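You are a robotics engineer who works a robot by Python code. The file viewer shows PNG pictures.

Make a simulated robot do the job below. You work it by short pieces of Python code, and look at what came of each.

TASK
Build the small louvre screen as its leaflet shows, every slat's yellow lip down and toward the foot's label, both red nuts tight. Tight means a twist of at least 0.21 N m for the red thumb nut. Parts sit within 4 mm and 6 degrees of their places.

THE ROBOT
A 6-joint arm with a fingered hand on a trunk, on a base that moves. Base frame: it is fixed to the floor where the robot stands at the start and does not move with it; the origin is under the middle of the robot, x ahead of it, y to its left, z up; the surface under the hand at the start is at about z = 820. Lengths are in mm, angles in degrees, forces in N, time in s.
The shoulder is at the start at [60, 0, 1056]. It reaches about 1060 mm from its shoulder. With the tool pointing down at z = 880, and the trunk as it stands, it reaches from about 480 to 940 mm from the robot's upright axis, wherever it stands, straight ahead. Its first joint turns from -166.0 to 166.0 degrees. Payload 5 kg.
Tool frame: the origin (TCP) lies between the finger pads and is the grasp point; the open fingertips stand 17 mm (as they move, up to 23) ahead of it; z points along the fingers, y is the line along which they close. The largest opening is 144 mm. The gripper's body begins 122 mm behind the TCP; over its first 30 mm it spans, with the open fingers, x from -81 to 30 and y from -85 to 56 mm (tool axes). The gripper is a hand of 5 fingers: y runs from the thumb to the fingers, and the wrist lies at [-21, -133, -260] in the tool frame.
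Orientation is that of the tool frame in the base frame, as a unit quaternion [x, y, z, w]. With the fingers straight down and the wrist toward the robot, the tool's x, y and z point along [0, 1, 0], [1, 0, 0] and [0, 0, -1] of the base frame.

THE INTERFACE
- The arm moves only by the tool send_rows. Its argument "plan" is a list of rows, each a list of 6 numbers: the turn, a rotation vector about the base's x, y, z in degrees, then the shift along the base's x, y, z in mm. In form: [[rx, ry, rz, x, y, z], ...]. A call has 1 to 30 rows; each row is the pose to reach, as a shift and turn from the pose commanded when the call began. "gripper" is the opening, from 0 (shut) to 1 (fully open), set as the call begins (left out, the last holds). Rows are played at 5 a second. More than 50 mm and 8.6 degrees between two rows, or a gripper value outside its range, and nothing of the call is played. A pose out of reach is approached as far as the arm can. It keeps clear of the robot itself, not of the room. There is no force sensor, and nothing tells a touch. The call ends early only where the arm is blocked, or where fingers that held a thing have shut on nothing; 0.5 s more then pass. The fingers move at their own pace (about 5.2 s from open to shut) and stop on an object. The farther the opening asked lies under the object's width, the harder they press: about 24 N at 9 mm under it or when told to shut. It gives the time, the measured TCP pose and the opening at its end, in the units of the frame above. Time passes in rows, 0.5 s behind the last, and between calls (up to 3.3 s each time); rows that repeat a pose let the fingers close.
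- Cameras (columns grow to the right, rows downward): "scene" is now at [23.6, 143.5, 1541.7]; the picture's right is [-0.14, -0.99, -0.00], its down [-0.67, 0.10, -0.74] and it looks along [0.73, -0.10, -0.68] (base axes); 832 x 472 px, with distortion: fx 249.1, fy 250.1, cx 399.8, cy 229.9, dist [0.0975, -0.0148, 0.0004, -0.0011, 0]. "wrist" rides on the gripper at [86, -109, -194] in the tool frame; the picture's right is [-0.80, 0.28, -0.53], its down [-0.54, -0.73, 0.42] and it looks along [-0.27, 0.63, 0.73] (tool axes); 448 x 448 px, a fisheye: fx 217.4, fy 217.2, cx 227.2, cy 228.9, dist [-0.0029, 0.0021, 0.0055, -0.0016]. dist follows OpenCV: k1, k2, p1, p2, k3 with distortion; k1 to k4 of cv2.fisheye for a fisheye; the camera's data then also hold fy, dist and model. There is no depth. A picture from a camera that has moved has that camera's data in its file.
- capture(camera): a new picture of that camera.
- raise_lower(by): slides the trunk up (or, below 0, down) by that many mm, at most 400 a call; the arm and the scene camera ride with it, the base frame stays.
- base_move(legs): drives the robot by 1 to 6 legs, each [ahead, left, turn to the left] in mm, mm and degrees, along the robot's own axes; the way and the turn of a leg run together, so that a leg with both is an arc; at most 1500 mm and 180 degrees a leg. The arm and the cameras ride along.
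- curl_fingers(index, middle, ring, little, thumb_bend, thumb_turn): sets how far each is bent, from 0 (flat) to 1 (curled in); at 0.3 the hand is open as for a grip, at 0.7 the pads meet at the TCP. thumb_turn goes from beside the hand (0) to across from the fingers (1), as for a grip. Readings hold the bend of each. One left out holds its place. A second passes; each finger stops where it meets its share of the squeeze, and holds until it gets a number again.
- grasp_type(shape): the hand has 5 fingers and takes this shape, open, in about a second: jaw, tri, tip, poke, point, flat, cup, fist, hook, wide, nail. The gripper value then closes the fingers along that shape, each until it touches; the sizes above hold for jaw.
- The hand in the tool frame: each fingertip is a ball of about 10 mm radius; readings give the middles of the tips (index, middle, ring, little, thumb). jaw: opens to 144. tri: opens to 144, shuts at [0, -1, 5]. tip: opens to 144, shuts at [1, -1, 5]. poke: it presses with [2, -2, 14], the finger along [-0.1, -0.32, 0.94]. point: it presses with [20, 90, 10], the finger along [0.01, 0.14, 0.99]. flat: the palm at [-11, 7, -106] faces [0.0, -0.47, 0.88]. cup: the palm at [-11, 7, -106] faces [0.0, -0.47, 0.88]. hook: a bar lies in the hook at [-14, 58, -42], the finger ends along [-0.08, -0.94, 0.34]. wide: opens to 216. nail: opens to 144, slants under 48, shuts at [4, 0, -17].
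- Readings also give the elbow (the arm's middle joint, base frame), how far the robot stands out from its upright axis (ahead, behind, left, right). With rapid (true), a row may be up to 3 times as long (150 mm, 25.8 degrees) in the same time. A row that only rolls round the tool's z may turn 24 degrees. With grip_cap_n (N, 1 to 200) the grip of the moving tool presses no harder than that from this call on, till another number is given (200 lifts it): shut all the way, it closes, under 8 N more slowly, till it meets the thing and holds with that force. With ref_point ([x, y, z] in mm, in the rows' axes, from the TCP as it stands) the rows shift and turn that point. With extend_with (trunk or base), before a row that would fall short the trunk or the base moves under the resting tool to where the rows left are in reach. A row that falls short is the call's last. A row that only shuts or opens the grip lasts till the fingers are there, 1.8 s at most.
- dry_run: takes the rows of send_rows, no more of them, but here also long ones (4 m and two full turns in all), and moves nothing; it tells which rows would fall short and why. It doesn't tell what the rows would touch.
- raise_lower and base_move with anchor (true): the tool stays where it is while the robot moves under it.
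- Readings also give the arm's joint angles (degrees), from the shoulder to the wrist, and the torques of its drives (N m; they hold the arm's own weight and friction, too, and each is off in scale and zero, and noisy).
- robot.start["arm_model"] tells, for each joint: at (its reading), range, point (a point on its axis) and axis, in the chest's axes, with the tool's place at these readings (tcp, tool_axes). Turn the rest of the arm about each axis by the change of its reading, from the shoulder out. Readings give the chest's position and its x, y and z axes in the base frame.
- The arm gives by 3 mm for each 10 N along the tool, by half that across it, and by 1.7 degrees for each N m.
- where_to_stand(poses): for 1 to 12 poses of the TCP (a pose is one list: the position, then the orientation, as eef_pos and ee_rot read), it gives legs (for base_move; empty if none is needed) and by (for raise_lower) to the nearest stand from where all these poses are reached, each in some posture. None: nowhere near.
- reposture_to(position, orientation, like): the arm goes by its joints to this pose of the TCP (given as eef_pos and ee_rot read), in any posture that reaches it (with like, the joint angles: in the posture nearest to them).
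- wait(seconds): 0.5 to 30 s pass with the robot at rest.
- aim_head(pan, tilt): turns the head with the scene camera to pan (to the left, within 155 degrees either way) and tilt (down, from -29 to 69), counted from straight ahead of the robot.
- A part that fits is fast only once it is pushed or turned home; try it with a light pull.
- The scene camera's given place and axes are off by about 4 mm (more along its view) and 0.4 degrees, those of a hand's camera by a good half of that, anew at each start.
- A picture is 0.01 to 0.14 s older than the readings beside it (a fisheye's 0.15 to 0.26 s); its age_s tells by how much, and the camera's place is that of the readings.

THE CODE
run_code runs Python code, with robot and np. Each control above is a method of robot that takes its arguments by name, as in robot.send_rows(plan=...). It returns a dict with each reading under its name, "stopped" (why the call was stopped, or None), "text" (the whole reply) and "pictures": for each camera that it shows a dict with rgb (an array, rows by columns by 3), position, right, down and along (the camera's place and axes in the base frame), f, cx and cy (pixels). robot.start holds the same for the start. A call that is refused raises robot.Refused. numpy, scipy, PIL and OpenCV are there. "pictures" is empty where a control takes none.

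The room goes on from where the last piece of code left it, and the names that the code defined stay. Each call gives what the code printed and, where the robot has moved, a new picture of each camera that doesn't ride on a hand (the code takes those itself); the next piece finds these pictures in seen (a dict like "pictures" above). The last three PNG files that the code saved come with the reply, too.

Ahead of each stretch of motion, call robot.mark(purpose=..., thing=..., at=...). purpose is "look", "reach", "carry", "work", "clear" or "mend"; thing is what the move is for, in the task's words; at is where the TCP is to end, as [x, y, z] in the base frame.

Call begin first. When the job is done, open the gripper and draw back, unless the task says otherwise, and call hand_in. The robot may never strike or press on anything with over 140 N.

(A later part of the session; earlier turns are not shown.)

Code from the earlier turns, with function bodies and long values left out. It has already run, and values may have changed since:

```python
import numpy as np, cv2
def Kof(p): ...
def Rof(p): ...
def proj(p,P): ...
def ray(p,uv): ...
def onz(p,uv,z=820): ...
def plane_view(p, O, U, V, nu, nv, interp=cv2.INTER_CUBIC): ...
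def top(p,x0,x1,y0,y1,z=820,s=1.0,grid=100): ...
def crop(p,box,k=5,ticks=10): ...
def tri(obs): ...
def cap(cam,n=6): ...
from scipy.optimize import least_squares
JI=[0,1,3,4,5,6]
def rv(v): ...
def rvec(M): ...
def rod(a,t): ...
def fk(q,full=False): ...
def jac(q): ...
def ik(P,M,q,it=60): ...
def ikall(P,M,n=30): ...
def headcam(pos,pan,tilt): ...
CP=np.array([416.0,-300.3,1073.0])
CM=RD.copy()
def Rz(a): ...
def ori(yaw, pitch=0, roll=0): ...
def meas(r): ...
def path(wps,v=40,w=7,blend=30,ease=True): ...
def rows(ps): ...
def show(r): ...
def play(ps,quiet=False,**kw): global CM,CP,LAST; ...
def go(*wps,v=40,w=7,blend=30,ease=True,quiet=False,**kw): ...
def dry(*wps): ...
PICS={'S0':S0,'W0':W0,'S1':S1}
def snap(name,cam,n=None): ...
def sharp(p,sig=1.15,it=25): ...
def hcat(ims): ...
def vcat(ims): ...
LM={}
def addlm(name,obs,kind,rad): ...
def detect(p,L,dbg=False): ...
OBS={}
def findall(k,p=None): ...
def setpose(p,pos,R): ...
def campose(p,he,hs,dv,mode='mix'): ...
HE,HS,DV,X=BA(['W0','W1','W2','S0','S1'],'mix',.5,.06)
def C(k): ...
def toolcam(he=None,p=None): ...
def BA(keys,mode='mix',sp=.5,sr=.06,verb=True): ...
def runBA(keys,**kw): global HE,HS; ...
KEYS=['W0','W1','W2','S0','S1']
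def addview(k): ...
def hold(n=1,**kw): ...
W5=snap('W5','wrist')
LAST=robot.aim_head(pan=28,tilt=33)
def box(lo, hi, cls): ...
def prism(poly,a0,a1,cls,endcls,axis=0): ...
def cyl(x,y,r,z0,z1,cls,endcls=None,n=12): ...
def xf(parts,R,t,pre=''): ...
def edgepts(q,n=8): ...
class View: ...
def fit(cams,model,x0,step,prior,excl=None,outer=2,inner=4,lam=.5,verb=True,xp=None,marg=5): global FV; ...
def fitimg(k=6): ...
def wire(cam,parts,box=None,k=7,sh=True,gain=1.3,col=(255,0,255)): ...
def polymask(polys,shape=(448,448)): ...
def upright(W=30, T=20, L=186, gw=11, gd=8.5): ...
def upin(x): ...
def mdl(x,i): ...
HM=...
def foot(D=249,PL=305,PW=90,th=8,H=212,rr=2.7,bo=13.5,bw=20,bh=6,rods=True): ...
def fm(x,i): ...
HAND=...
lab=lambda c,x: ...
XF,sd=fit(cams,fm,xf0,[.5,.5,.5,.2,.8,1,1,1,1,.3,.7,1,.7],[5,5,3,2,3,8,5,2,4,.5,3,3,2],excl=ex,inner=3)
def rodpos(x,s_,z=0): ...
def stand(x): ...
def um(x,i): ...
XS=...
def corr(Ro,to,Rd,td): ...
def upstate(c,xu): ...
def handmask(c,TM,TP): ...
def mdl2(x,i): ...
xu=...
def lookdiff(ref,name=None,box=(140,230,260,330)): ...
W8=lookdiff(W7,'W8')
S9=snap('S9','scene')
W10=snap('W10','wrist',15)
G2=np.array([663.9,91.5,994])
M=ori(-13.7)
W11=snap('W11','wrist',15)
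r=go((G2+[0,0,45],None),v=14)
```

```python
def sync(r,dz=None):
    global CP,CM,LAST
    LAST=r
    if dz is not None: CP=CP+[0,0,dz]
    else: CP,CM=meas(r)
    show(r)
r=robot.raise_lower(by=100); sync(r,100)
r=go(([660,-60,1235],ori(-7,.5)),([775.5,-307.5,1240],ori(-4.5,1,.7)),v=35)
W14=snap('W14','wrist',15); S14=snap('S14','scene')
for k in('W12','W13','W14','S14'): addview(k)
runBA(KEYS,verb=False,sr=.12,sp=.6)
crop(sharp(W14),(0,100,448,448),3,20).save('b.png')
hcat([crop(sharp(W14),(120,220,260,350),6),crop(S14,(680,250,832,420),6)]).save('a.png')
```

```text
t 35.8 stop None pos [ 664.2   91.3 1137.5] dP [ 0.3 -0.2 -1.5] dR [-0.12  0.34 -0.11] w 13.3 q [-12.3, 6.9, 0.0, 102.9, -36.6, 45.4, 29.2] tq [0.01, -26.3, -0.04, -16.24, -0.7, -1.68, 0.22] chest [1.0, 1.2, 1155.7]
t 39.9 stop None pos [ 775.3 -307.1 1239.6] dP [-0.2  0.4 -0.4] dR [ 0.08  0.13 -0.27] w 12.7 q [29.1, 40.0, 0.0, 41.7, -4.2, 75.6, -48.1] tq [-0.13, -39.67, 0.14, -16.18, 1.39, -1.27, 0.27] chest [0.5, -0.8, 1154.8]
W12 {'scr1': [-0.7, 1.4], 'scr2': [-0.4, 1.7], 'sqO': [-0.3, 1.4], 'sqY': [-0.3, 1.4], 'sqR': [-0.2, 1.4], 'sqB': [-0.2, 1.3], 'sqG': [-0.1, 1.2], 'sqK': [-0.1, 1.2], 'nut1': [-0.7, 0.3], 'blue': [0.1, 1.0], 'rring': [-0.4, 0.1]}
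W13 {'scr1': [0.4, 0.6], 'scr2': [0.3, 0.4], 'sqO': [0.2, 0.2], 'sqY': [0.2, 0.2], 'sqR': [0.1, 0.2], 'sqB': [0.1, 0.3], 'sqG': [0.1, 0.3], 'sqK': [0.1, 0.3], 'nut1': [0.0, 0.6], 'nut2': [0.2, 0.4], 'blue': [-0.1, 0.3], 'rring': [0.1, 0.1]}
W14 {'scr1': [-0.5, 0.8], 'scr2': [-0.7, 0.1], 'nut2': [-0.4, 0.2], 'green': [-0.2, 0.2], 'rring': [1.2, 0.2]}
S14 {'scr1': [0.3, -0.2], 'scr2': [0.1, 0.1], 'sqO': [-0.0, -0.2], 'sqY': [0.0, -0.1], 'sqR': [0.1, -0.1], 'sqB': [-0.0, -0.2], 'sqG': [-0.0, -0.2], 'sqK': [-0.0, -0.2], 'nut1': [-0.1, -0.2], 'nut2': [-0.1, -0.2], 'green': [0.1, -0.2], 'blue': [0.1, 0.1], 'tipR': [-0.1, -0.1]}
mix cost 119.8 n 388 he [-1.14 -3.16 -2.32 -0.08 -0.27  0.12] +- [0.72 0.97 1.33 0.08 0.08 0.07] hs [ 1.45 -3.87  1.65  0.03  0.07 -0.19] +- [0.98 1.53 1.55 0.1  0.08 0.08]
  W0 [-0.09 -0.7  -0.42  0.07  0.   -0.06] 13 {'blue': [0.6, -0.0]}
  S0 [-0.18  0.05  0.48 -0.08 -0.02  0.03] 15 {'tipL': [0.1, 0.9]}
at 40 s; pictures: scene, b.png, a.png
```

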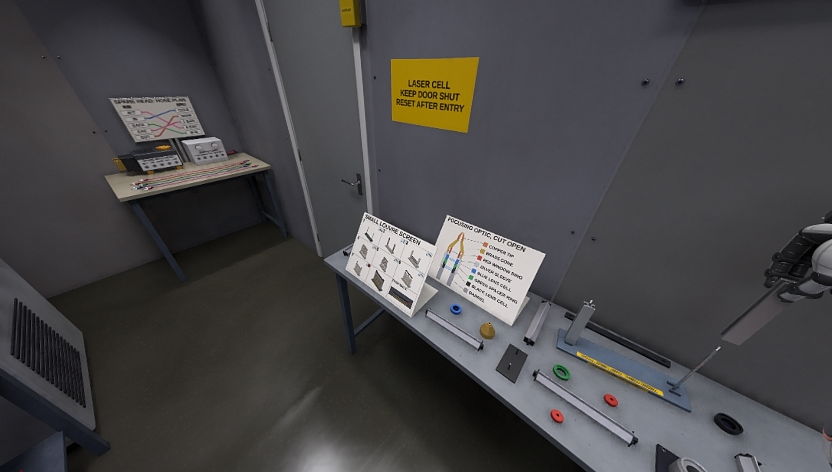

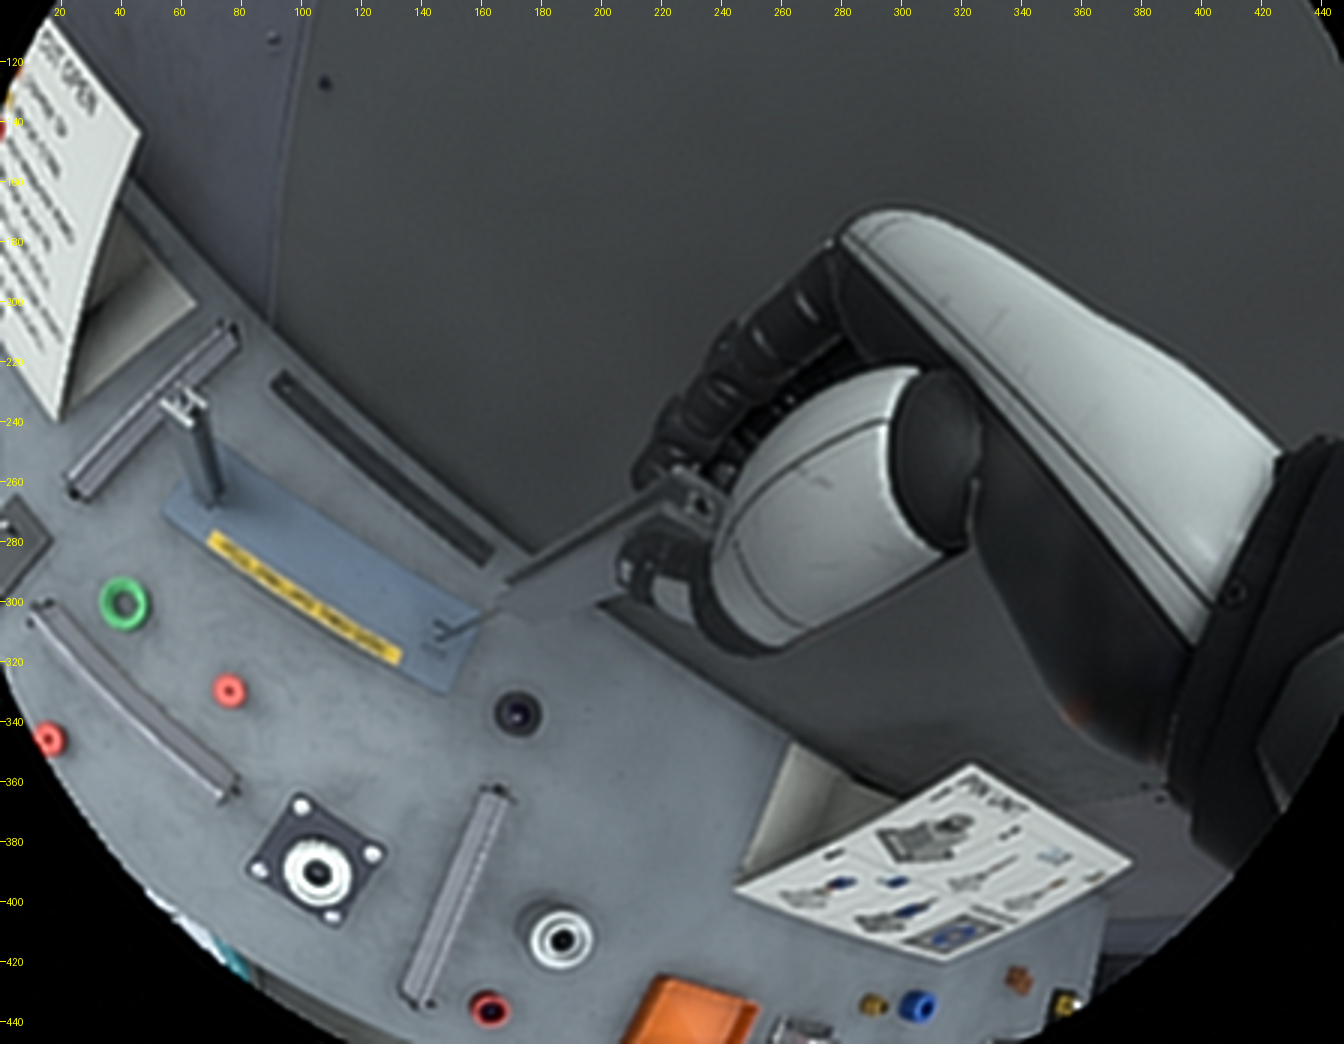

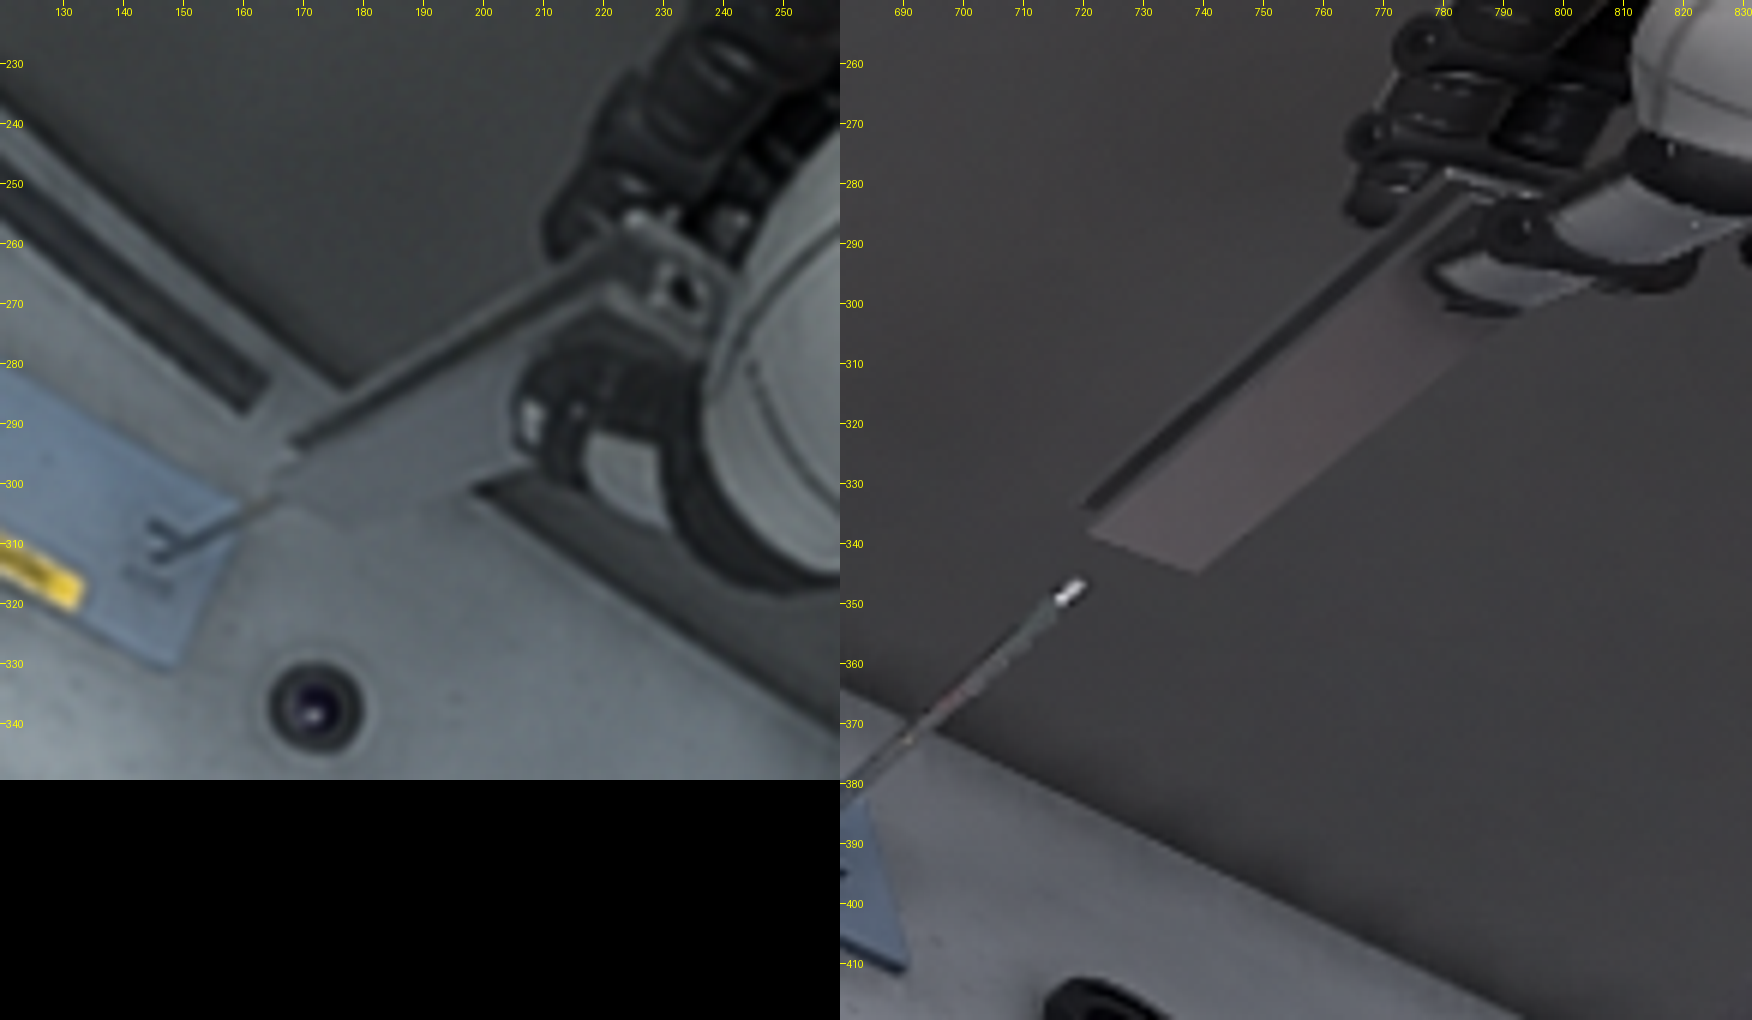

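```python
print(LAST['fingertips'])
LM['scr1']['gone']=LM['scr2']['gone']=False
ks=['W0','W6','S6','W14','S14','S1']; cams=[C(k) for k in ks]
ex=[polymask([[(224,215),(250,190),(285,168),(300,250),(235,240)]]),polymask([[(163,300),(168,288),(230,250),(260,320),(180,310)]]),polymask([[(664,340),(675,315),(720,300),(740,100),(832,100),(832,472),(670,400)]],(472,832)),polymask([[(163,300),(168,288),(230,250),(260,320),(180,310)]]),None,None]
ex=[lab(c,XF)|(False if e is None else e) for c,e in zip(cams,ex)]
def fm2(x,i):
    ps=fm(x,i)
    if ks[i] in('W14','S14'): ps+=xf(upright(*XS[4:9]),Rz(x[3]-90),rodpos(x,-1,XS[6]+x[13]),'u')
    return ps
XF,sd=fit(cams,fm2,np.r_[XF[:13],0],[.5,.5,.5,.2,.8,1,1,1,1,.3,.7,1,.7,.7],[5,5,3,2,3,8,5,2,4,.5,3,3,2,5],excl=ex,inner=3)
RF=Rz(XF[3]-90); RL=rodpos(XF,-1,XF[8]); RR=rodpos(XF,1,XF[8]); print(RL,RR)
cams=[C('W14'),C('S14')]; T6=(cams[0]['TM'],cams[0]['TP'])
xu,sd=fit(cams,mdl2,np.r_[-2,0,-19.5,1,-.5,1,xu[6:11],RR[:2]],[.3,.3,.3,.15,.15,1,.4,.4,.8,.4,.4,.5,.5],[2,2,1,1,1,3,0,0,0,0,0,1,1],excl=[HM,handmask(cams[1],*T6)])
Ro,to=upstate(cams[0],xu); print(to,rvec(Ro@RF.T))
hcat([wire(cams[0],mdl2(xu,0)),wire(cams[1],mdl2(xu,1),gain=2.2,k=6)]).save('b.png')
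```

```text
[[7.6, 16.6, 6.4], [-15.9, 15.0, 5.7], [-39.4, 9.2, 1.4], [-59.6, 12.4, -17.2], [0.1, -19.6, 4.1]]
x [ 787.6  -185.64  832.67   -5.47  249.95  308.72   90.5     8.73  207.88    2.36   12.23   22.59   10.73    0.41] 
sd [0.06 0.04 0.12 0.02 0.08 0.22 0.21 0.24 0.18 0.08 0.08 0.27 0.24 0.22] 
last [-0.01 -0.   -0.02 -0.   -0.03  0.02  0.01 -0.09 -0.02 -0.02 -0.01  0.05 -0.   -0.03] sc [np.float64(2.0), np.float64(1.4), np.float64(1.6), np.float64(1.9), np.float64(2.0), np.float64(2.2)]
[ 799.53  -61.23 1040.55] [ 775.68 -310.05 1040.55]
x [  -2.63    0.17  -18.98    1.54    0.07    1.55   27.59   20.34  184.46    9.48    7.61  775.   -309.91] 
sd [0.08 0.13 0.15 0.06 0.04 0.35 0.   0.   0.   0.   0.   0.22 0.16] 
last [-0.01 -0.02 -0.01  0.01  0.01  0.02  0.13 -0.02] sc [np.float64(2.1), 1.0]
[ 773.28 -307.6  1074.83] [ 0.92  0.56 -0.9 ]
at 40 s; pictures: b.png
```

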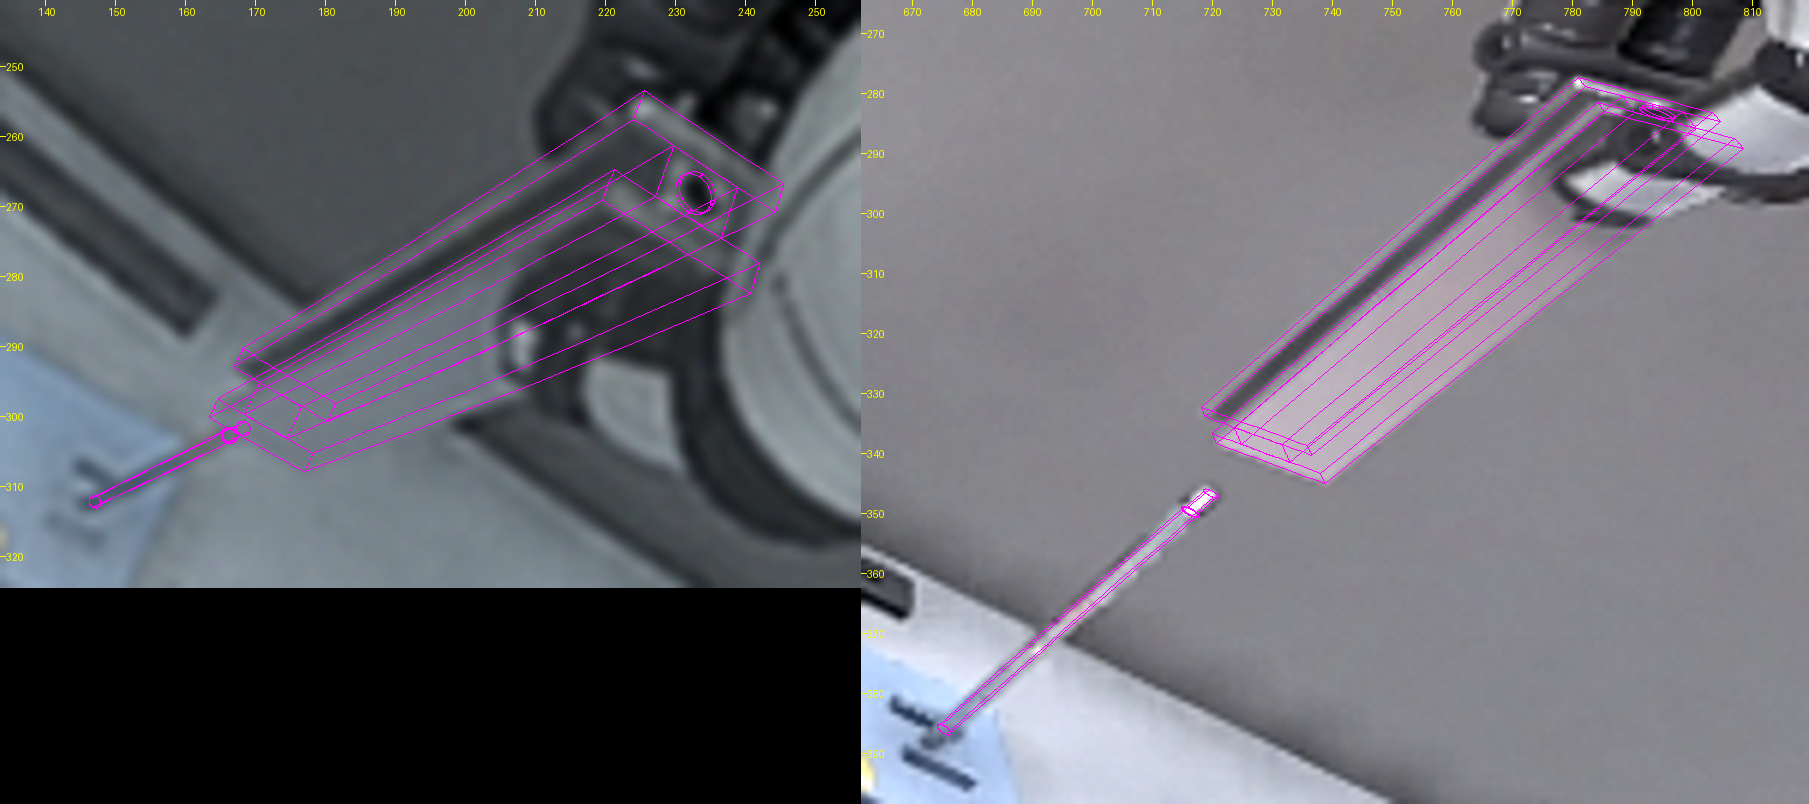

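```python
P1,M1=corr(Ro,to,RF,[775.2,-309.9,1046])
r=go((P1,M1),v=14); tq0=r['joint torques'][1]
W15=snap('W15','wrist',10)
r=go((P1+[0,0,-11],M1),v=4,ease=False)
w=lookdiff(W15)
```

```text
t 41.0 stop None pos [ 776.2 -308.  1210.5] dP [ 0.43 -0.88 -0.66] dR [ 0.16  0.4  -0.06] w 12.7 q [29.0, 38.1, 0.0, 49.0, -0.8, 68.9, -49.1] tq [0.05, -39.39, -0.09, -16.5, 1.38, -1.31, 0.26] chest [0.6, -0.9, 1154.8]
t 42.0 stop None pos [ 776.2 -307.  1207.7] dP [0.43 0.12 7.54] dR [-0.18 -0.07  0.1 ] w 12.8 q [29.0, 37.5, 0.0, 50.7, 0.0, 67.0, -48.9] tq [-0.08, -28.39, 0.04, -9.76, 0.4, -0.62, 0.1] chest [0.9, -0.1, 1155.6]
at 42 s; pictures: scene, a.png
```

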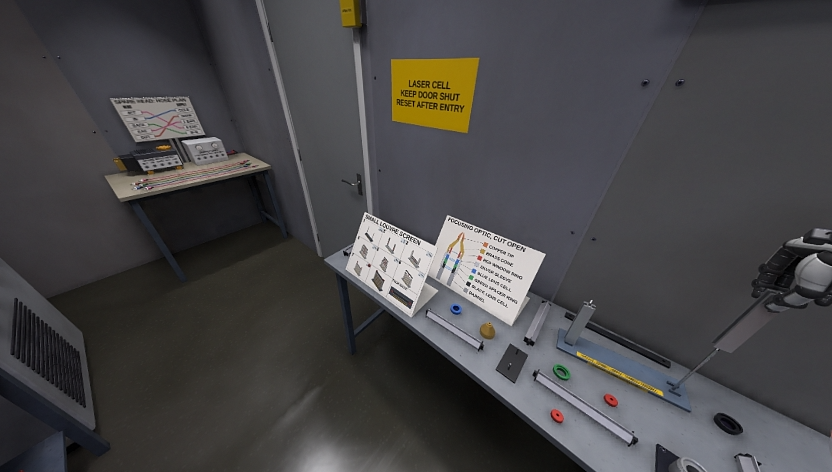

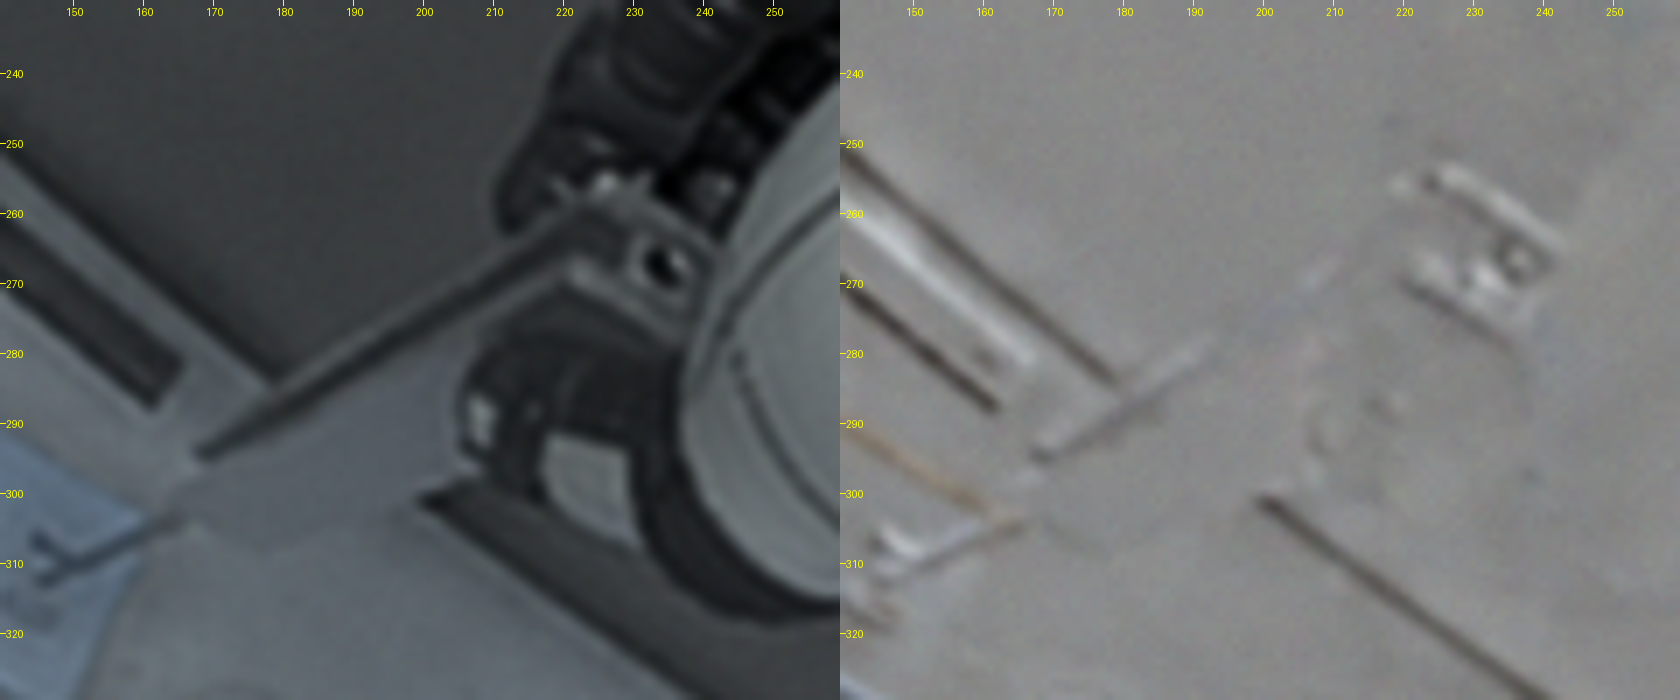

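```python
def localize(k,sp=.7,sr=.15,verb=True):
    # pose of one picture from the fixed landmarks
    findall(k,C(k)) if k not in OBS else None
    ns=[n for n in OBS[k] if not n.startswith('scr')]; p=PICS[k]
    if not ns: return
    X=np.array([LM[n]['P'] for n in ns]); uv=np.array([OBS[k][n] for n in ns])
    s=least_squares(lambda d: np.r_[d/[sp,sp,sp,sr,sr,sr],((proj(campose(p,HE,HS,d),X)-uv)/.15).ravel()],np.zeros(6),loss='soft_l1',f_scale=2); DV[k]=s.x
    if verb: print(k,s.x,len(ns),'rms',np.sqrt(np.mean(s.fun[6:]**2)).round(2)*.15)
def upmeas(kw,ks_,rod):
    global T6,xu,Ro,to
    cams=[C(kw),C(ks_)]; T6=(cams[0]['TM'],cams[0]['TP'])
    xu,sd=fit(cams,mdl2,np.r_[xu[:11],rod[:2]],[.3,.3,.3,.15,.15,1,.4,.4,.8,.4,.4,.5,.5],[1,1,1,1,1,2,0,0,0,0,0,1,1],excl=[HM,handmask(cams[1],*T6)])
    Ro,to=upstate(cams[0],xu); print(to,rvec(Ro@RF.T))
    hcat([wire(cams[0],mdl2(xu,0)),wire(cams[1],mdl2(xu,1),gain=2.2,k=7)]).save('b.png')
W16=snap('W16','wrist',15); S16=snap('S16','scene'); localize('W16'); localize('S16'); upmeas('W16','S16',RR)
```

```text
W16 {'scr1': [-0.7, -0.0], 'scr2': [-0.5, 0.2], 'nut2': [0.0, -0.0], 'green': [0.1, 0.2]}
W16 [ 0.01 -0.04  0.12  0.02  0.01 -0.03] 2 rms 0.056999999999999995
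S16 {'scr1': [-0.1, -0.2], 'scr2': [0.5, -0.2], 'sqO': [0.0, -0.2], 'sqY': [0.0, -0.2], 'sqR': [0.1, -0.2], 'sqB': [0.0, -0.2], 'sqG': [0.0, -0.2], 'sqK': [0.0, -0.1], 'nut1': [0.0, -0.2], 'nut2': [0.1, -0.1], 'green': [0.1, -0.3], 'blue': [0.1, 0.0], 'tipL': [0.1, -0.3]}
S16 [ 0.12 -0.06 -0.12  0.01  0.03 -0.  ] 11 rms 0.0525
x [  -3.72    0.95  -18.23    2.13   -0.09    1.27   27.59   20.34  184.46    9.48    7.61  776.51 -311.46] 
sd [0.06 0.09 0.12 0.04 0.03 0.27 0.   0.   0.   0.   0.   0.32 0.22] 
last [ 0.    0.03  0.02  0.01  0.   -0.03  0.23 -0.11] sc [np.float64(1.4), 1.0]
[ 775.56 -310.77 1041.84] [-0.27  0.41  0.53]
at 42 s; pictures: b.png
```

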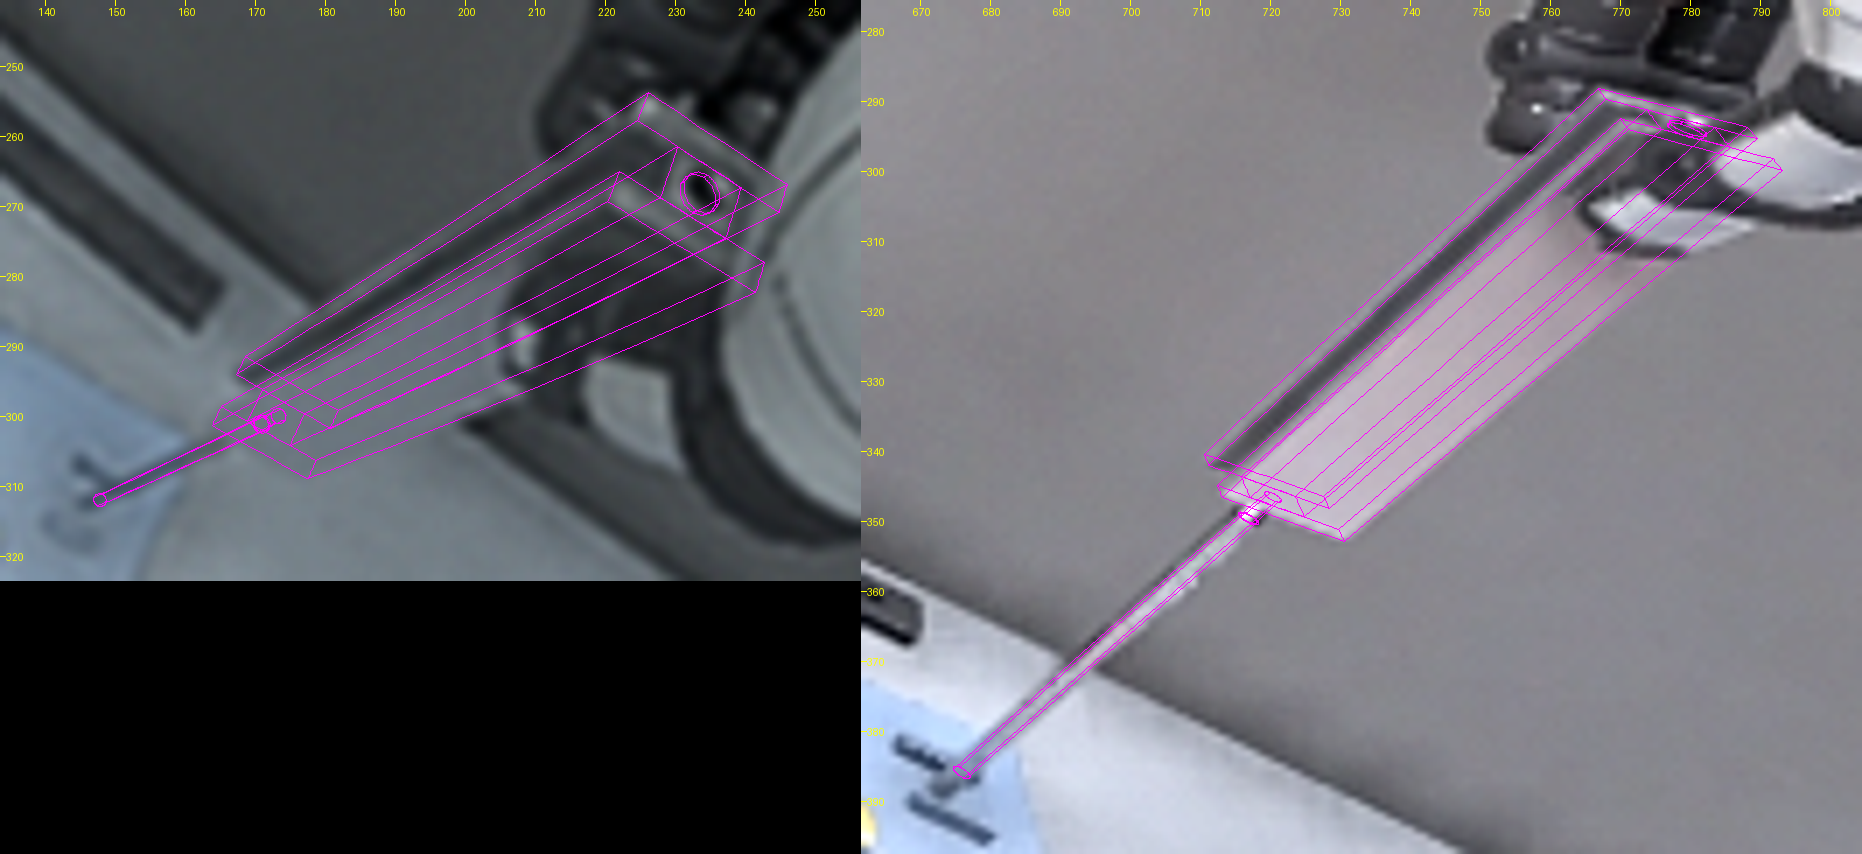

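```python
def label(l): return [box([l[0]-l[2]/2,l[1]-l[3]/2,0],[l[0]+l[2]/2,l[1]+l[3]/2,.3],'lab')]
def labin(c,x,l):
    xs=np.linspace(-l[2]/2+9,l[2]/2-9,9)+l[0]; h=l[3]/2-2.5
    return polymask([proj(c,np.array([[a,l[1]-h,0] for a in xs]+[[a,l[1]+h,0] for a in xs[::-1]])@Rz(x[3]-90).T+x[:3]).round(),proj(c,np.array([[-76,-46,0],[0,-46,0],[76,-46,0],[76,-58,-8],[0,-58,-8],[-76,-58,-8]])@Rz(x[3]-90).T+x[:3]).round()],c['rgb'].shape[:2])
LB=np.array([0,-29.5,204,19.])
def locfit(k,parts,excl,sp=.6,sr=.15,verb=True):
    # refine one picture's pose against a fixed model, about the present estimate
    c=C(k); piv=c.get('TP',c['position'])
    def m(d,i):
        R=rv(d[3:]).T; return xf(parts,R,piv-R@(piv+d[:3]))
    d,sd=fit([c],m,np.zeros(6),[.5,.5,.5,.06,.06,.06],[sp]*3+[sr]*3,excl=[excl],outer=1,inner=4,verb=False)
    DV[k]=DV.get(k,np.zeros(6))+d
    if verb: print(k,'d',d,'->',DV[k])
UPM=polymask([[(161,301),(166,288),(230,250),(260,320),(180,311)]])
ks=['W0','W6','S6','W14','S14','W10']; cams=[C(k) for k in ks]
ex0=[polymask([[(224,215),(250,190),(285,168),(300,250),(235,240)]]),UPM,polymask([[(664,340),(675,315),(720,300),(740,100),(832,100),(832,472),(670,400)]],(472,832)),UPM,None,HAND]
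def fm3(x,i):
    R=Rz(x[3]-90); ps=fm(x,i)+xf(label(x[14:18]),R,x[:3])
    if ks[i] not in('W0','W6','S6'): ps+=xf(upright(*XS[4:9]),R,rodpos(x,-1,XS[6]+x[13]),'u')
    return ps
x=np.r_[XF,LB]
for rep in range(2):
    ex=[labin(c,x,x[14:])|(False if e is None else e) for c,e in zip(cams,ex0)]
    x,sd=fit(cams,fm3,x,[.5,.5,.5,.2,.8,1,1,1,1,.3,.7,1,.7,.7,.7,.7,1,.7],[2,2,2,1,1,3,3,0,0,0,0,0,0,0,3,3,5,3],excl=ex,inner=3,outer=1)
XF=x; LB=x[14:]; RF=Rz(XF[3]-90); RL=rodpos(XF,-1,XF[8]); RR=rodpos(XF,1,XF[8]); print(RL,RR)
fitimg(3).save('a.png')
```

```text
x [ 787.84 -185.65  832.77   -5.47  249.99  308.76   90.84    8.73  207.88    2.36   12.23   22.59   10.73    0.41    0.59  -33.99  203.17   18.76] 
sd [0.04 0.04 0.07 0.01 0.08 0.22 0.14 0.   0.   0.   0.   0.   0.   0.   0.14 0.08 0.28 0.2 ] 
last [-0.02  0.04  0.16 -0.02 -0.02 -0.07  0.23  0.21 -0.59 -0.04  0.76] sc [np.float64(2.2), np.float64(1.5), np.float64(2.0), np.float64(2.1), np.float64(2.2), np.float64(1.9)]
x [ 787.83 -185.63  832.88   -5.48  249.93  308.79   90.91    8.73  207.88    2.36   12.23   22.59   10.73    0.41    0.61  -34.12  202.65   16.61] 
sd [0.04 0.04 0.06 0.01 0.08 0.23 0.14 0.   0.   0.   0.   0.   0.   0.   0.13 0.06 0.25 0.21] 
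last [ 0.   -0.02  0.01  0.    0.03  0.02  0.   -0.01 -0.02 -0.09 -0.36] sc [np.float64(2.2), np.float64(1.5), np.float64(2.0), np.float64(2.0), np.float64(2.3), np.float64(1.9)]
[ 799.75  -61.24 1040.76] [ 775.9  -310.02 1040.76]
at 42 s; pictures: none, as the robot has not moved
```

```python
ks=['W16']; FP=fm3(XF,0)
for k,e in(('W16',UPM),('W15',UPM),('S16',polymask([[(708,340),(712,348),(732,356),(800,300),(770,280)]],(472,832)))):
    if k not in DV: localize(k)
    locfit(k,FP,labin(C(k),XF,LB)|e)
def upw(x,i): return xf(upright(*XS[4:9]),rv(x[3:6])@RF,x[:3]+rv(x[3:6])@[0,0,XS[6]])
cw,cs=C('W16'),C('S16'); ew=HM|polymask([[(158,301),(167,299),(168,305),(160,308)]]); es=handmask(cs,cw['TM'],cw['TP'])|polymask([[(712,348),(715,346),(722,349),(716,356),(708,354)]],(472,832))
x0=np.r_[775.6,-310.5,1041,-.3,.4,.5]; st=[.4,.4,.5,.15,.15,1]
for cams,e,pz in(([cw],[ew],.01),([cs],[es],.01),([cw,cs],[ew,es],2)):
    x,sd=fit(cams,upw,x0,st,[2,2,pz,1,1,1],excl=e)
fitimg(5).save('a.png')
```

```text
W16 d [-0.28 -0.43  0.96  0.05 -0.08  0.06] -> [-0.27 -0.47  1.08  0.07 -0.08  0.02]
W15 {'scr1': [-0.0, 0.2], 'scr2': [0.2, 0.3], 'nut2': [0.2, -0.3], 'green': [0.2, -0.1]}
W15 [-0.23  0.02  0.1   0.03  0.08 -0.01] 2 rms 0.056999999999999995
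W15 d [-0.38 -0.04  2.02 -0.01 -0.09  0.06] -> [-0.61 -0.01  2.12  0.02 -0.01  0.05]
S16 d [ 0.34  0.13  0.09 -0.01  0.02  0.04] -> [ 0.46  0.06 -0.03  0.    0.06  0.04]
x [ 775.56 -310.94 1041.      0.07    0.64    1.32] 
sd [0.27 0.22 0.01 0.08 0.08 0.43] 
last [-0.05 -0.07 -0.   -0.07 -0.05 -0.57] sc [np.float64(1.3)]
x [ 776.54 -310.66 1041.     -0.56    0.07    0.23] 
sd [0.13 0.06 0.01 0.05 0.07 0.33] 
last [ 0.05 -0.04  0.   -0.02 -0.03  0.03] sc [1.0]
x [ 775.44 -309.87 1042.4    -0.06    0.52   -0.12] 
sd [0.15 0.07 0.2  0.04 0.05 0.32] 
last [-0.05  0.03 -0.01 -0.01 -0.    0.01] sc [np.float64(1.9), 1.0]
at 42 s; pictures: a.png
```

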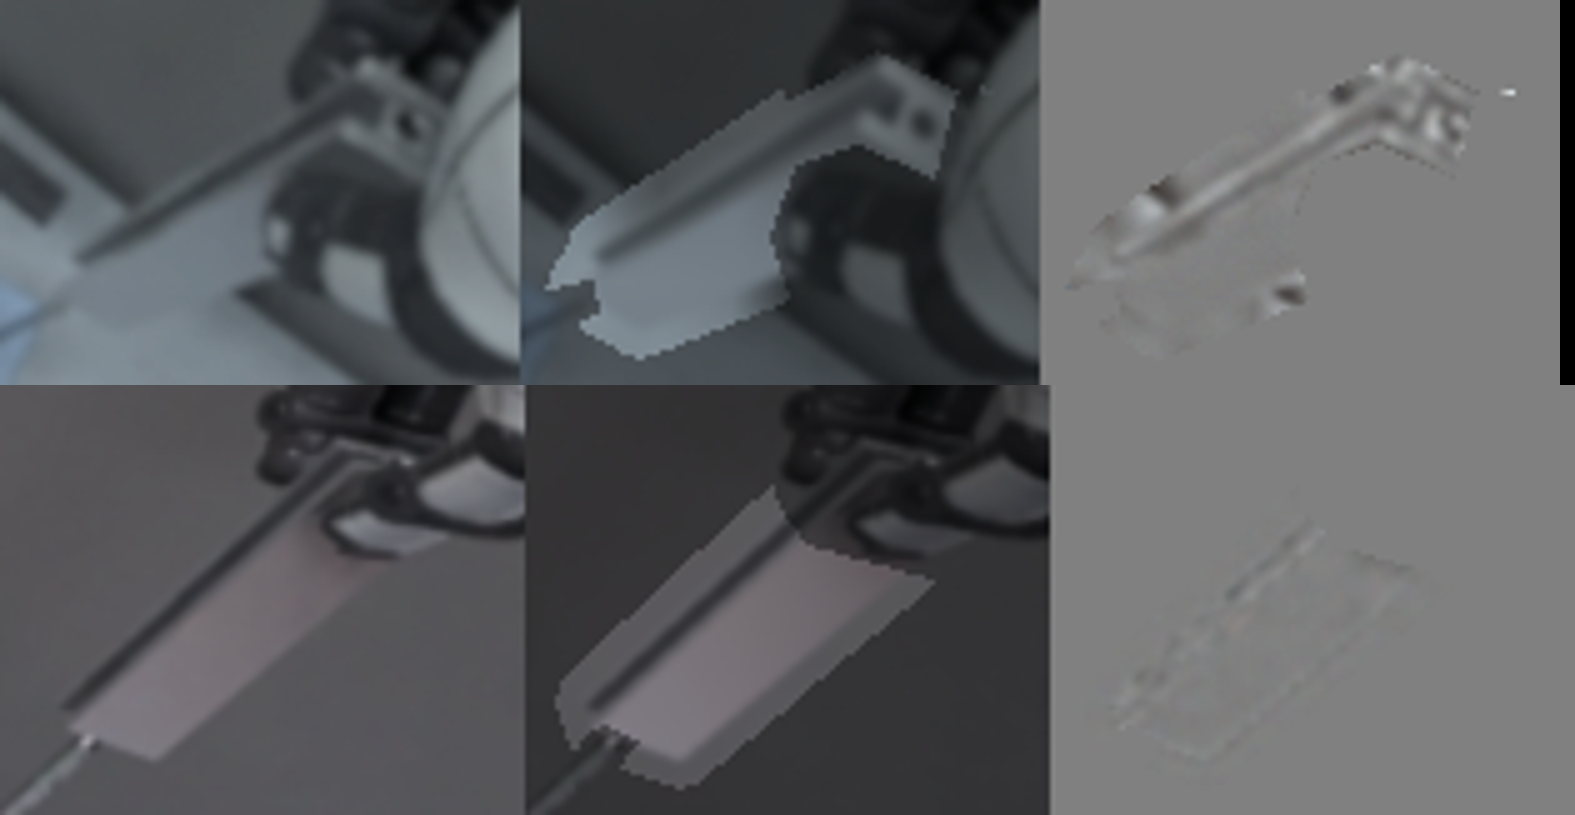

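```python
TSD=np.array([.3,.5,.25,.05,.08,.03])
def force(r,r0,at=None):
    q=np.array(r['joint angles']); P,M,pts,axs=fk(q,True); Rc=np.array(r['chest axes']).T
    p=P if at is None else P+Rc.T@(np.array(at)-meas(r)[0])
    J=np.cross(axs,p-pts)/1000; dt=(np.array(r['joint torques'])-r0['joint torques'])[JI]
    F=np.linalg.lstsq(-J/TSD[:,None],dt/TSD,rcond=None)[0]; return Rc@F
print(force(W16['r'],W15['r'],[775.5,-310,1041]))
R15=W15['r']; P0=CP.copy(); P0[2]=1205.6
robot.mark(purpose='carry',thing='second upright, onto the right rod',at=[775,-308,997])
ps=[(P0,CM)]+[(P0+[rr*np.cos(a),rr*np.sin(a),0],CM) for rr,a in zip(np.linspace(1.3,1.9,8),np.radians(np.arange(8)*45-20))]+[(P0,CM)]
r=play(ps); print(force(r,R15,[775.5,-310,1041]))
```

```text
[-0.69  0.21 13.66]
t 44.3 stop None pos [ 776.7 -307.3 1208. ] dP [ 0.93 -0.18  2.4 ] dR [ 0.15  0.08 -0.06] w 12.7 q [29.0, 37.6, 0.0, 50.3, -0.2, 67.7, -49.0] tq [0.25, -35.1, -0.16, -13.89, 1.04, -1.06, 0.18] chest [3.1, -1.0, 1155.0]
[-0.36  0.09  5.31]
at 44 s; pictures: scene
```

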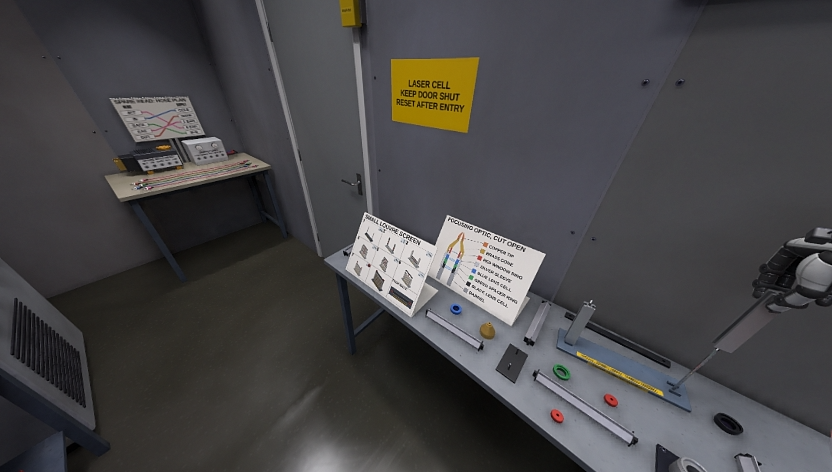

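```python
robot.mark(purpose='mend',thing='second upright, onto the right rod',at=[776,-308,997])
S17=snap('S17','scene'); localize('S17'); locfit('S17',FP,labin(C('S17'),XF,LB)|polymask([[(708,340),(712,348),(732,356),(800,300),(770,280)]],(472,832)))
x,sd=fit([C('S17')],upw,x0,st,[2,2,.01,1,1,1],excl=[es])
r=go((P0+[1.0,-.2,4.4],None),v=5); print(force(r,R15,[775.5,-310,1041]))
W18=snap('W18','wrist',15); S18=snap('S18','scene')
for k,e in(('W18',UPM),('S18',polymask([[(708,340),(712,348),(732,356),(800,300),(770,280)]],(472,832)))):
    localize(k); locfit(k,FP,labin(C(k),XF,LB)|e)
cw,cs=C('W18'),C('S18'); x1=x0+[0,0,1,0,0,0]
for cams,e,pz in(([cw],[ew],.01),([cs],[es],.01),([cw,cs],[ew,es],2)):
    x,sd=fit(cams,upw,x1,st,[2,2,pz,1,1,1],excl=e)
b=(700,330,745,365)
def g(p,k=2.2): q=dict(p); q['rgb']=np.clip(p['rgb']*float(k),0,255).astype(np.uint8); return q
hcat([crop(g(S14),b,13),crop(g(S16),b,13),crop(g(S18),b,13)]).save('a.png')
```

```text
S17 {'scr1': [0.1, -0.2], 'scr2': [-0.0, -0.0], 'sqO': [0.0, -0.2], 'sqY': [0.1, -0.1], 'sqR': [0.1, -0.2], 'sqB': [0.0, -0.2], 'sqG': [0.0, -0.2], 'sqK': [0.0, -0.1], 'nut1': [0.0, -0.1], 'nut2': [0.1, -0.1], 'green': [0.1, -0.2], 'blue': [0.1, 0.0], 'tipL': [0.2, 0.1], 'tipR': [0.0, 0.0]}
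S17 [ 0.07  0.25  0.07 -0.02  0.03  0.01] 12 rms 0.0705
S17 d [0.4  0.04 0.41 0.   0.05 0.03] -> [ 0.47  0.29  0.48 -0.02  0.08  0.04]
x [ 776.89 -310.96 1041.     -0.06    0.24    0.24] 
sd [0.14 0.07 0.01 0.06 0.08 0.36] 
last [-0.01 -0.01 -0.    0.    0.01 -0.08] sc [1.0]
t 45.0 stop None pos [ 777.2 -305.9 1209.1] dP [ 0.43  1.42 -0.9 ] dR [0.16 0.24 0.03] w 12.7 q [28.9, 37.9, 0.0, 49.6, -0.6, 68.3, -48.9] tq [0.18, -38.85, -0.18, -16.15, 1.49, -1.32, 0.18] chest [3.6, -1.3, 1154.9]
[-0.57  0.04  0.87]
W18 {'scr1': [0.1, 0.1], 'scr2': [-0.0, 0.5], 'nut2': [0.1, 0.2], 'green': [0.1, 0.3]}
W18 [ 0.09  0.07  0.06  0.03 -0.02 -0.04] 2 rms 0.0225
W18 d [ 0.25  0.17  0.49 -0.02 -0.02  0.1 ] -> [ 0.34  0.23  0.55  0.01 -0.04  0.06]
S18 {'scr1': [0.2, -0.3], 'scr2': [0.0, 0.0], 'sqO': [0.0, -0.2], 'sqY': [0.1, -0.1], 'sqR': [0.1, -0.2], 'sqB': [0.0, -0.2], 'sqG': [0.0, -0.2], 'sqK': [-0.0, -0.2], 'nut1': [-0.0, -0.2], 'nut2': [0.0, -0.1], 'green': [0.1, -0.2], 'blue': [0.0, 0.0], 'tipL': [0.0, 0.2], 'tipR': [0.6, -0.5]}
S18 [ 0.45 -0.33 -0.28  0.03  0.04  0.  ] 12 rms 0.138
S18 d [ 0.09  0.49  0.1  -0.03  0.01  0.02] -> [ 0.53  0.16 -0.18 -0.01  0.05  0.02]
x [ 777.3  -312.04 1042.     -0.41    0.01    0.86] 
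sd [0.2  0.17 0.01 0.06 0.07 0.41] 
last [ 0.1  -0.16 -0.   -0.09 -0.04  0.12] sc [np.float64(1.2)]
x [ 777.61 -311.18 1042.     -0.63   -0.32    0.2 ] 
sd [0.14 0.06 0.01 0.05 0.07 0.32] 
last [ 0.13 -0.08 -0.   -0.05 -0.07  0.  ] sc [1.0]
x [ 776.39 -310.37 1044.14   -0.33   -0.1    -0.31] 
sd [0.14 0.06 0.18 0.03 0.04 0.29] 
last [ 0.04 -0.01 -0.07 -0.01 -0.02  0.08] sc [np.float64(1.6), 1.0]
at 45 s; pictures: scene, a.png
```

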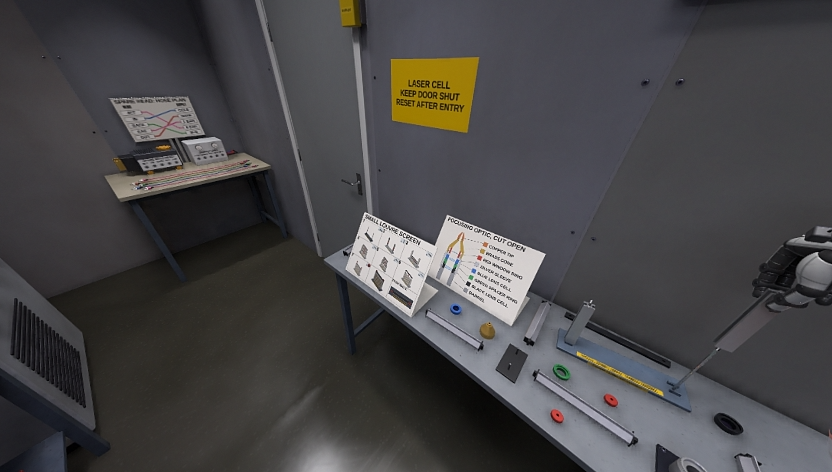

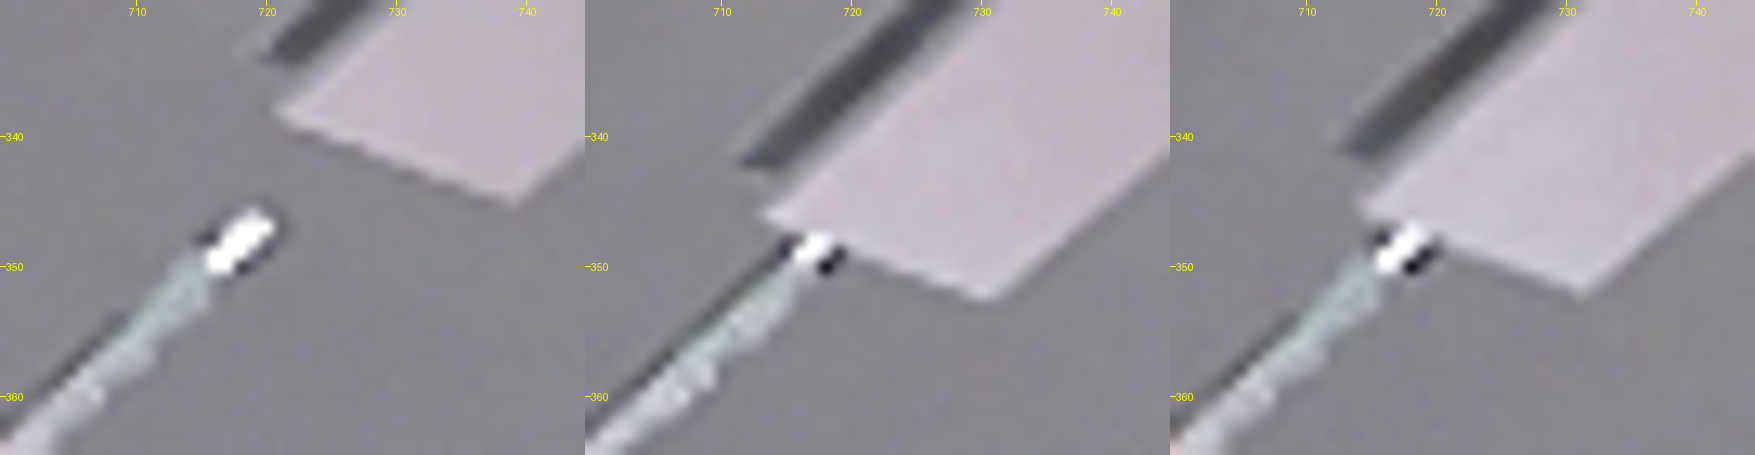

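```python
def rodprof(k,P,z0,z1):
    c=C(k); d=P[:2]-c['position'][:2]; d/=np.linalg.norm(d); U=np.array([d[1],-d[0],0])
    c2=dict(c); c2['rgb']=c['rgb'].astype(np.float32)
    im=plane_view(c2,np.r_[P[:2],z1]-U*10,U*.25,[0,0,-.5],81,int((z1-z0)*2)).mean((0,2)); s=np.linspace(-10,10,81)
    f=im-np.interp(s,[-9.5,9.5],[im[:5].mean(),im[-5:].mean()]); sg=np.sign(f[abs(s)<3].mean()); f=f*sg; w=np.clip(f-.3*f.max(),0,None)
    return round(float((w*s).sum()/w.sum()),2),round(float(f.max()*sg)),U[:2].round(2)
for k in('S14','S0','S1','W0','W6','W7','W10'): print('R',k,rodprof(k,RR,1029,1040),rodprof(k,RR,1005,1022)[:2],rodprof(k,RR,860,900)[:2])
for k in('W14','W15','W16','W18'): print('R',k,rodprof(k,RR,950,985),rodprof(k,RR,880,920)[:2])
for k in('S6','S0','S1','W0','W1'): print('L',k,rodprof(k,RL,1029,1040),rodprof(k,RL,1005,1022)[:2],rodprof(k,RL,860,890)[:2])
for k in('W6','W7'): print('L',k,rodprof(k,RL,950,985),rodprof(k,RL,880,920)[:2])
ks=['W6']; FP0=fm3(XF,0)
locfit('W7',FP0,labin(C('W7'),XF,LB)|UPM); 
cw7,cs7=C('W7'),C('S7'); es7=handmask(cs7,cw7['TM'],cw7['TP'])|polymask([[(601,277),(604,275),(609,277),(605,284),(599,282)]],(472,832))
for cams,e,pz in(([cw7],[ew],.01),([cs7],[es7],.01),([cw7,cs7],[ew,es7],2)):
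    x,sd=fit(cams,upw,np.r_[799,-61,1047,0,0,0],st,[2,2,pz,1,1,1],excl=e,verb=False); print(x,x[:3]-RL)
```

```text
R S14 (-0.07, 129, array([-0.56, -0.83])) (0.37, 22) (0.31, -32)
R S0 (0.16, 135, array([-0.52, -0.86])) (-0.14, 17) (-0.26, -29)
R S1 (-0.54, 86, array([-0.5 , -0.87])) (0.12, 21) (0.13, -33)
R W0 (-0.57, 78, array([-0.2 , -0.98])) (-0.05, 15) (-3.17, -10)
R W6 (2.68, 23, array([-0.97, -0.22])) (0.22, -23) (0.11, -20)
R W7 (2.06, 29, array([-0.97, -0.24])) (-0.21, -29) (-0.08, -23)
R W10 (0.9, 33, array([-0.97, -0.24])) (-1.75, -12) (0.02, -29)
R W14 (0.88, -16, array([-0.66, -0.76])) (0.31, -25)
R W15 (0.41, -17, array([-0.65, -0.76])) (-0.23, -20)
R W16 (0.3, -17, array([-0.65, -0.76])) (-0.07, -24)
R W18 (0.49, -19, array([-0.66, -0.75])) (0.22, -25)
L S6 (-0.61, 147, array([-0.32, -0.95])) (0.24, 11) (-0.15, -26)
L S0 (-1.6, 62, array([-0.25, -0.97])) (-0.57, 32) (-0.6, -42)
L S1 (0.21, 133, array([-0.23, -0.97])) (2.0, 4) (-0.64, -27)
L W0 (-1.36, 74, array([ 0.3 , -0.95])) (-2.97, 8) (-0.83, -21)
L W1 (-0.85, 84, array([-0.29, -0.96])) (-2.72, -4) (0.0, -19)
L W6 (0.11, -19, array([-0.69, -0.72])) (-0.74, -23)
L W7 (-0.39, -13, array([-0.66, -0.76])) (-0.65, -19)
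W7 d [ 0.1  -0.51  0.62  0.11  0.03  0.06] -> [-0.11 -0.17  0.29  0.1   0.13  0.03]
[ 800.2   -62.11 1047.     -0.5    -0.7    -0.22] [ 0.45 -0.88  6.24]
[ 797.12  -60.02 1047.     -0.05    0.22   -0.02] [-2.64  1.22  6.24]
[ 798.28  -60.46 1047.1    -0.03   -0.17   -0.39] [-1.47  0.78  6.34]
at 45 s; pictures: none, as the robot has not moved
```

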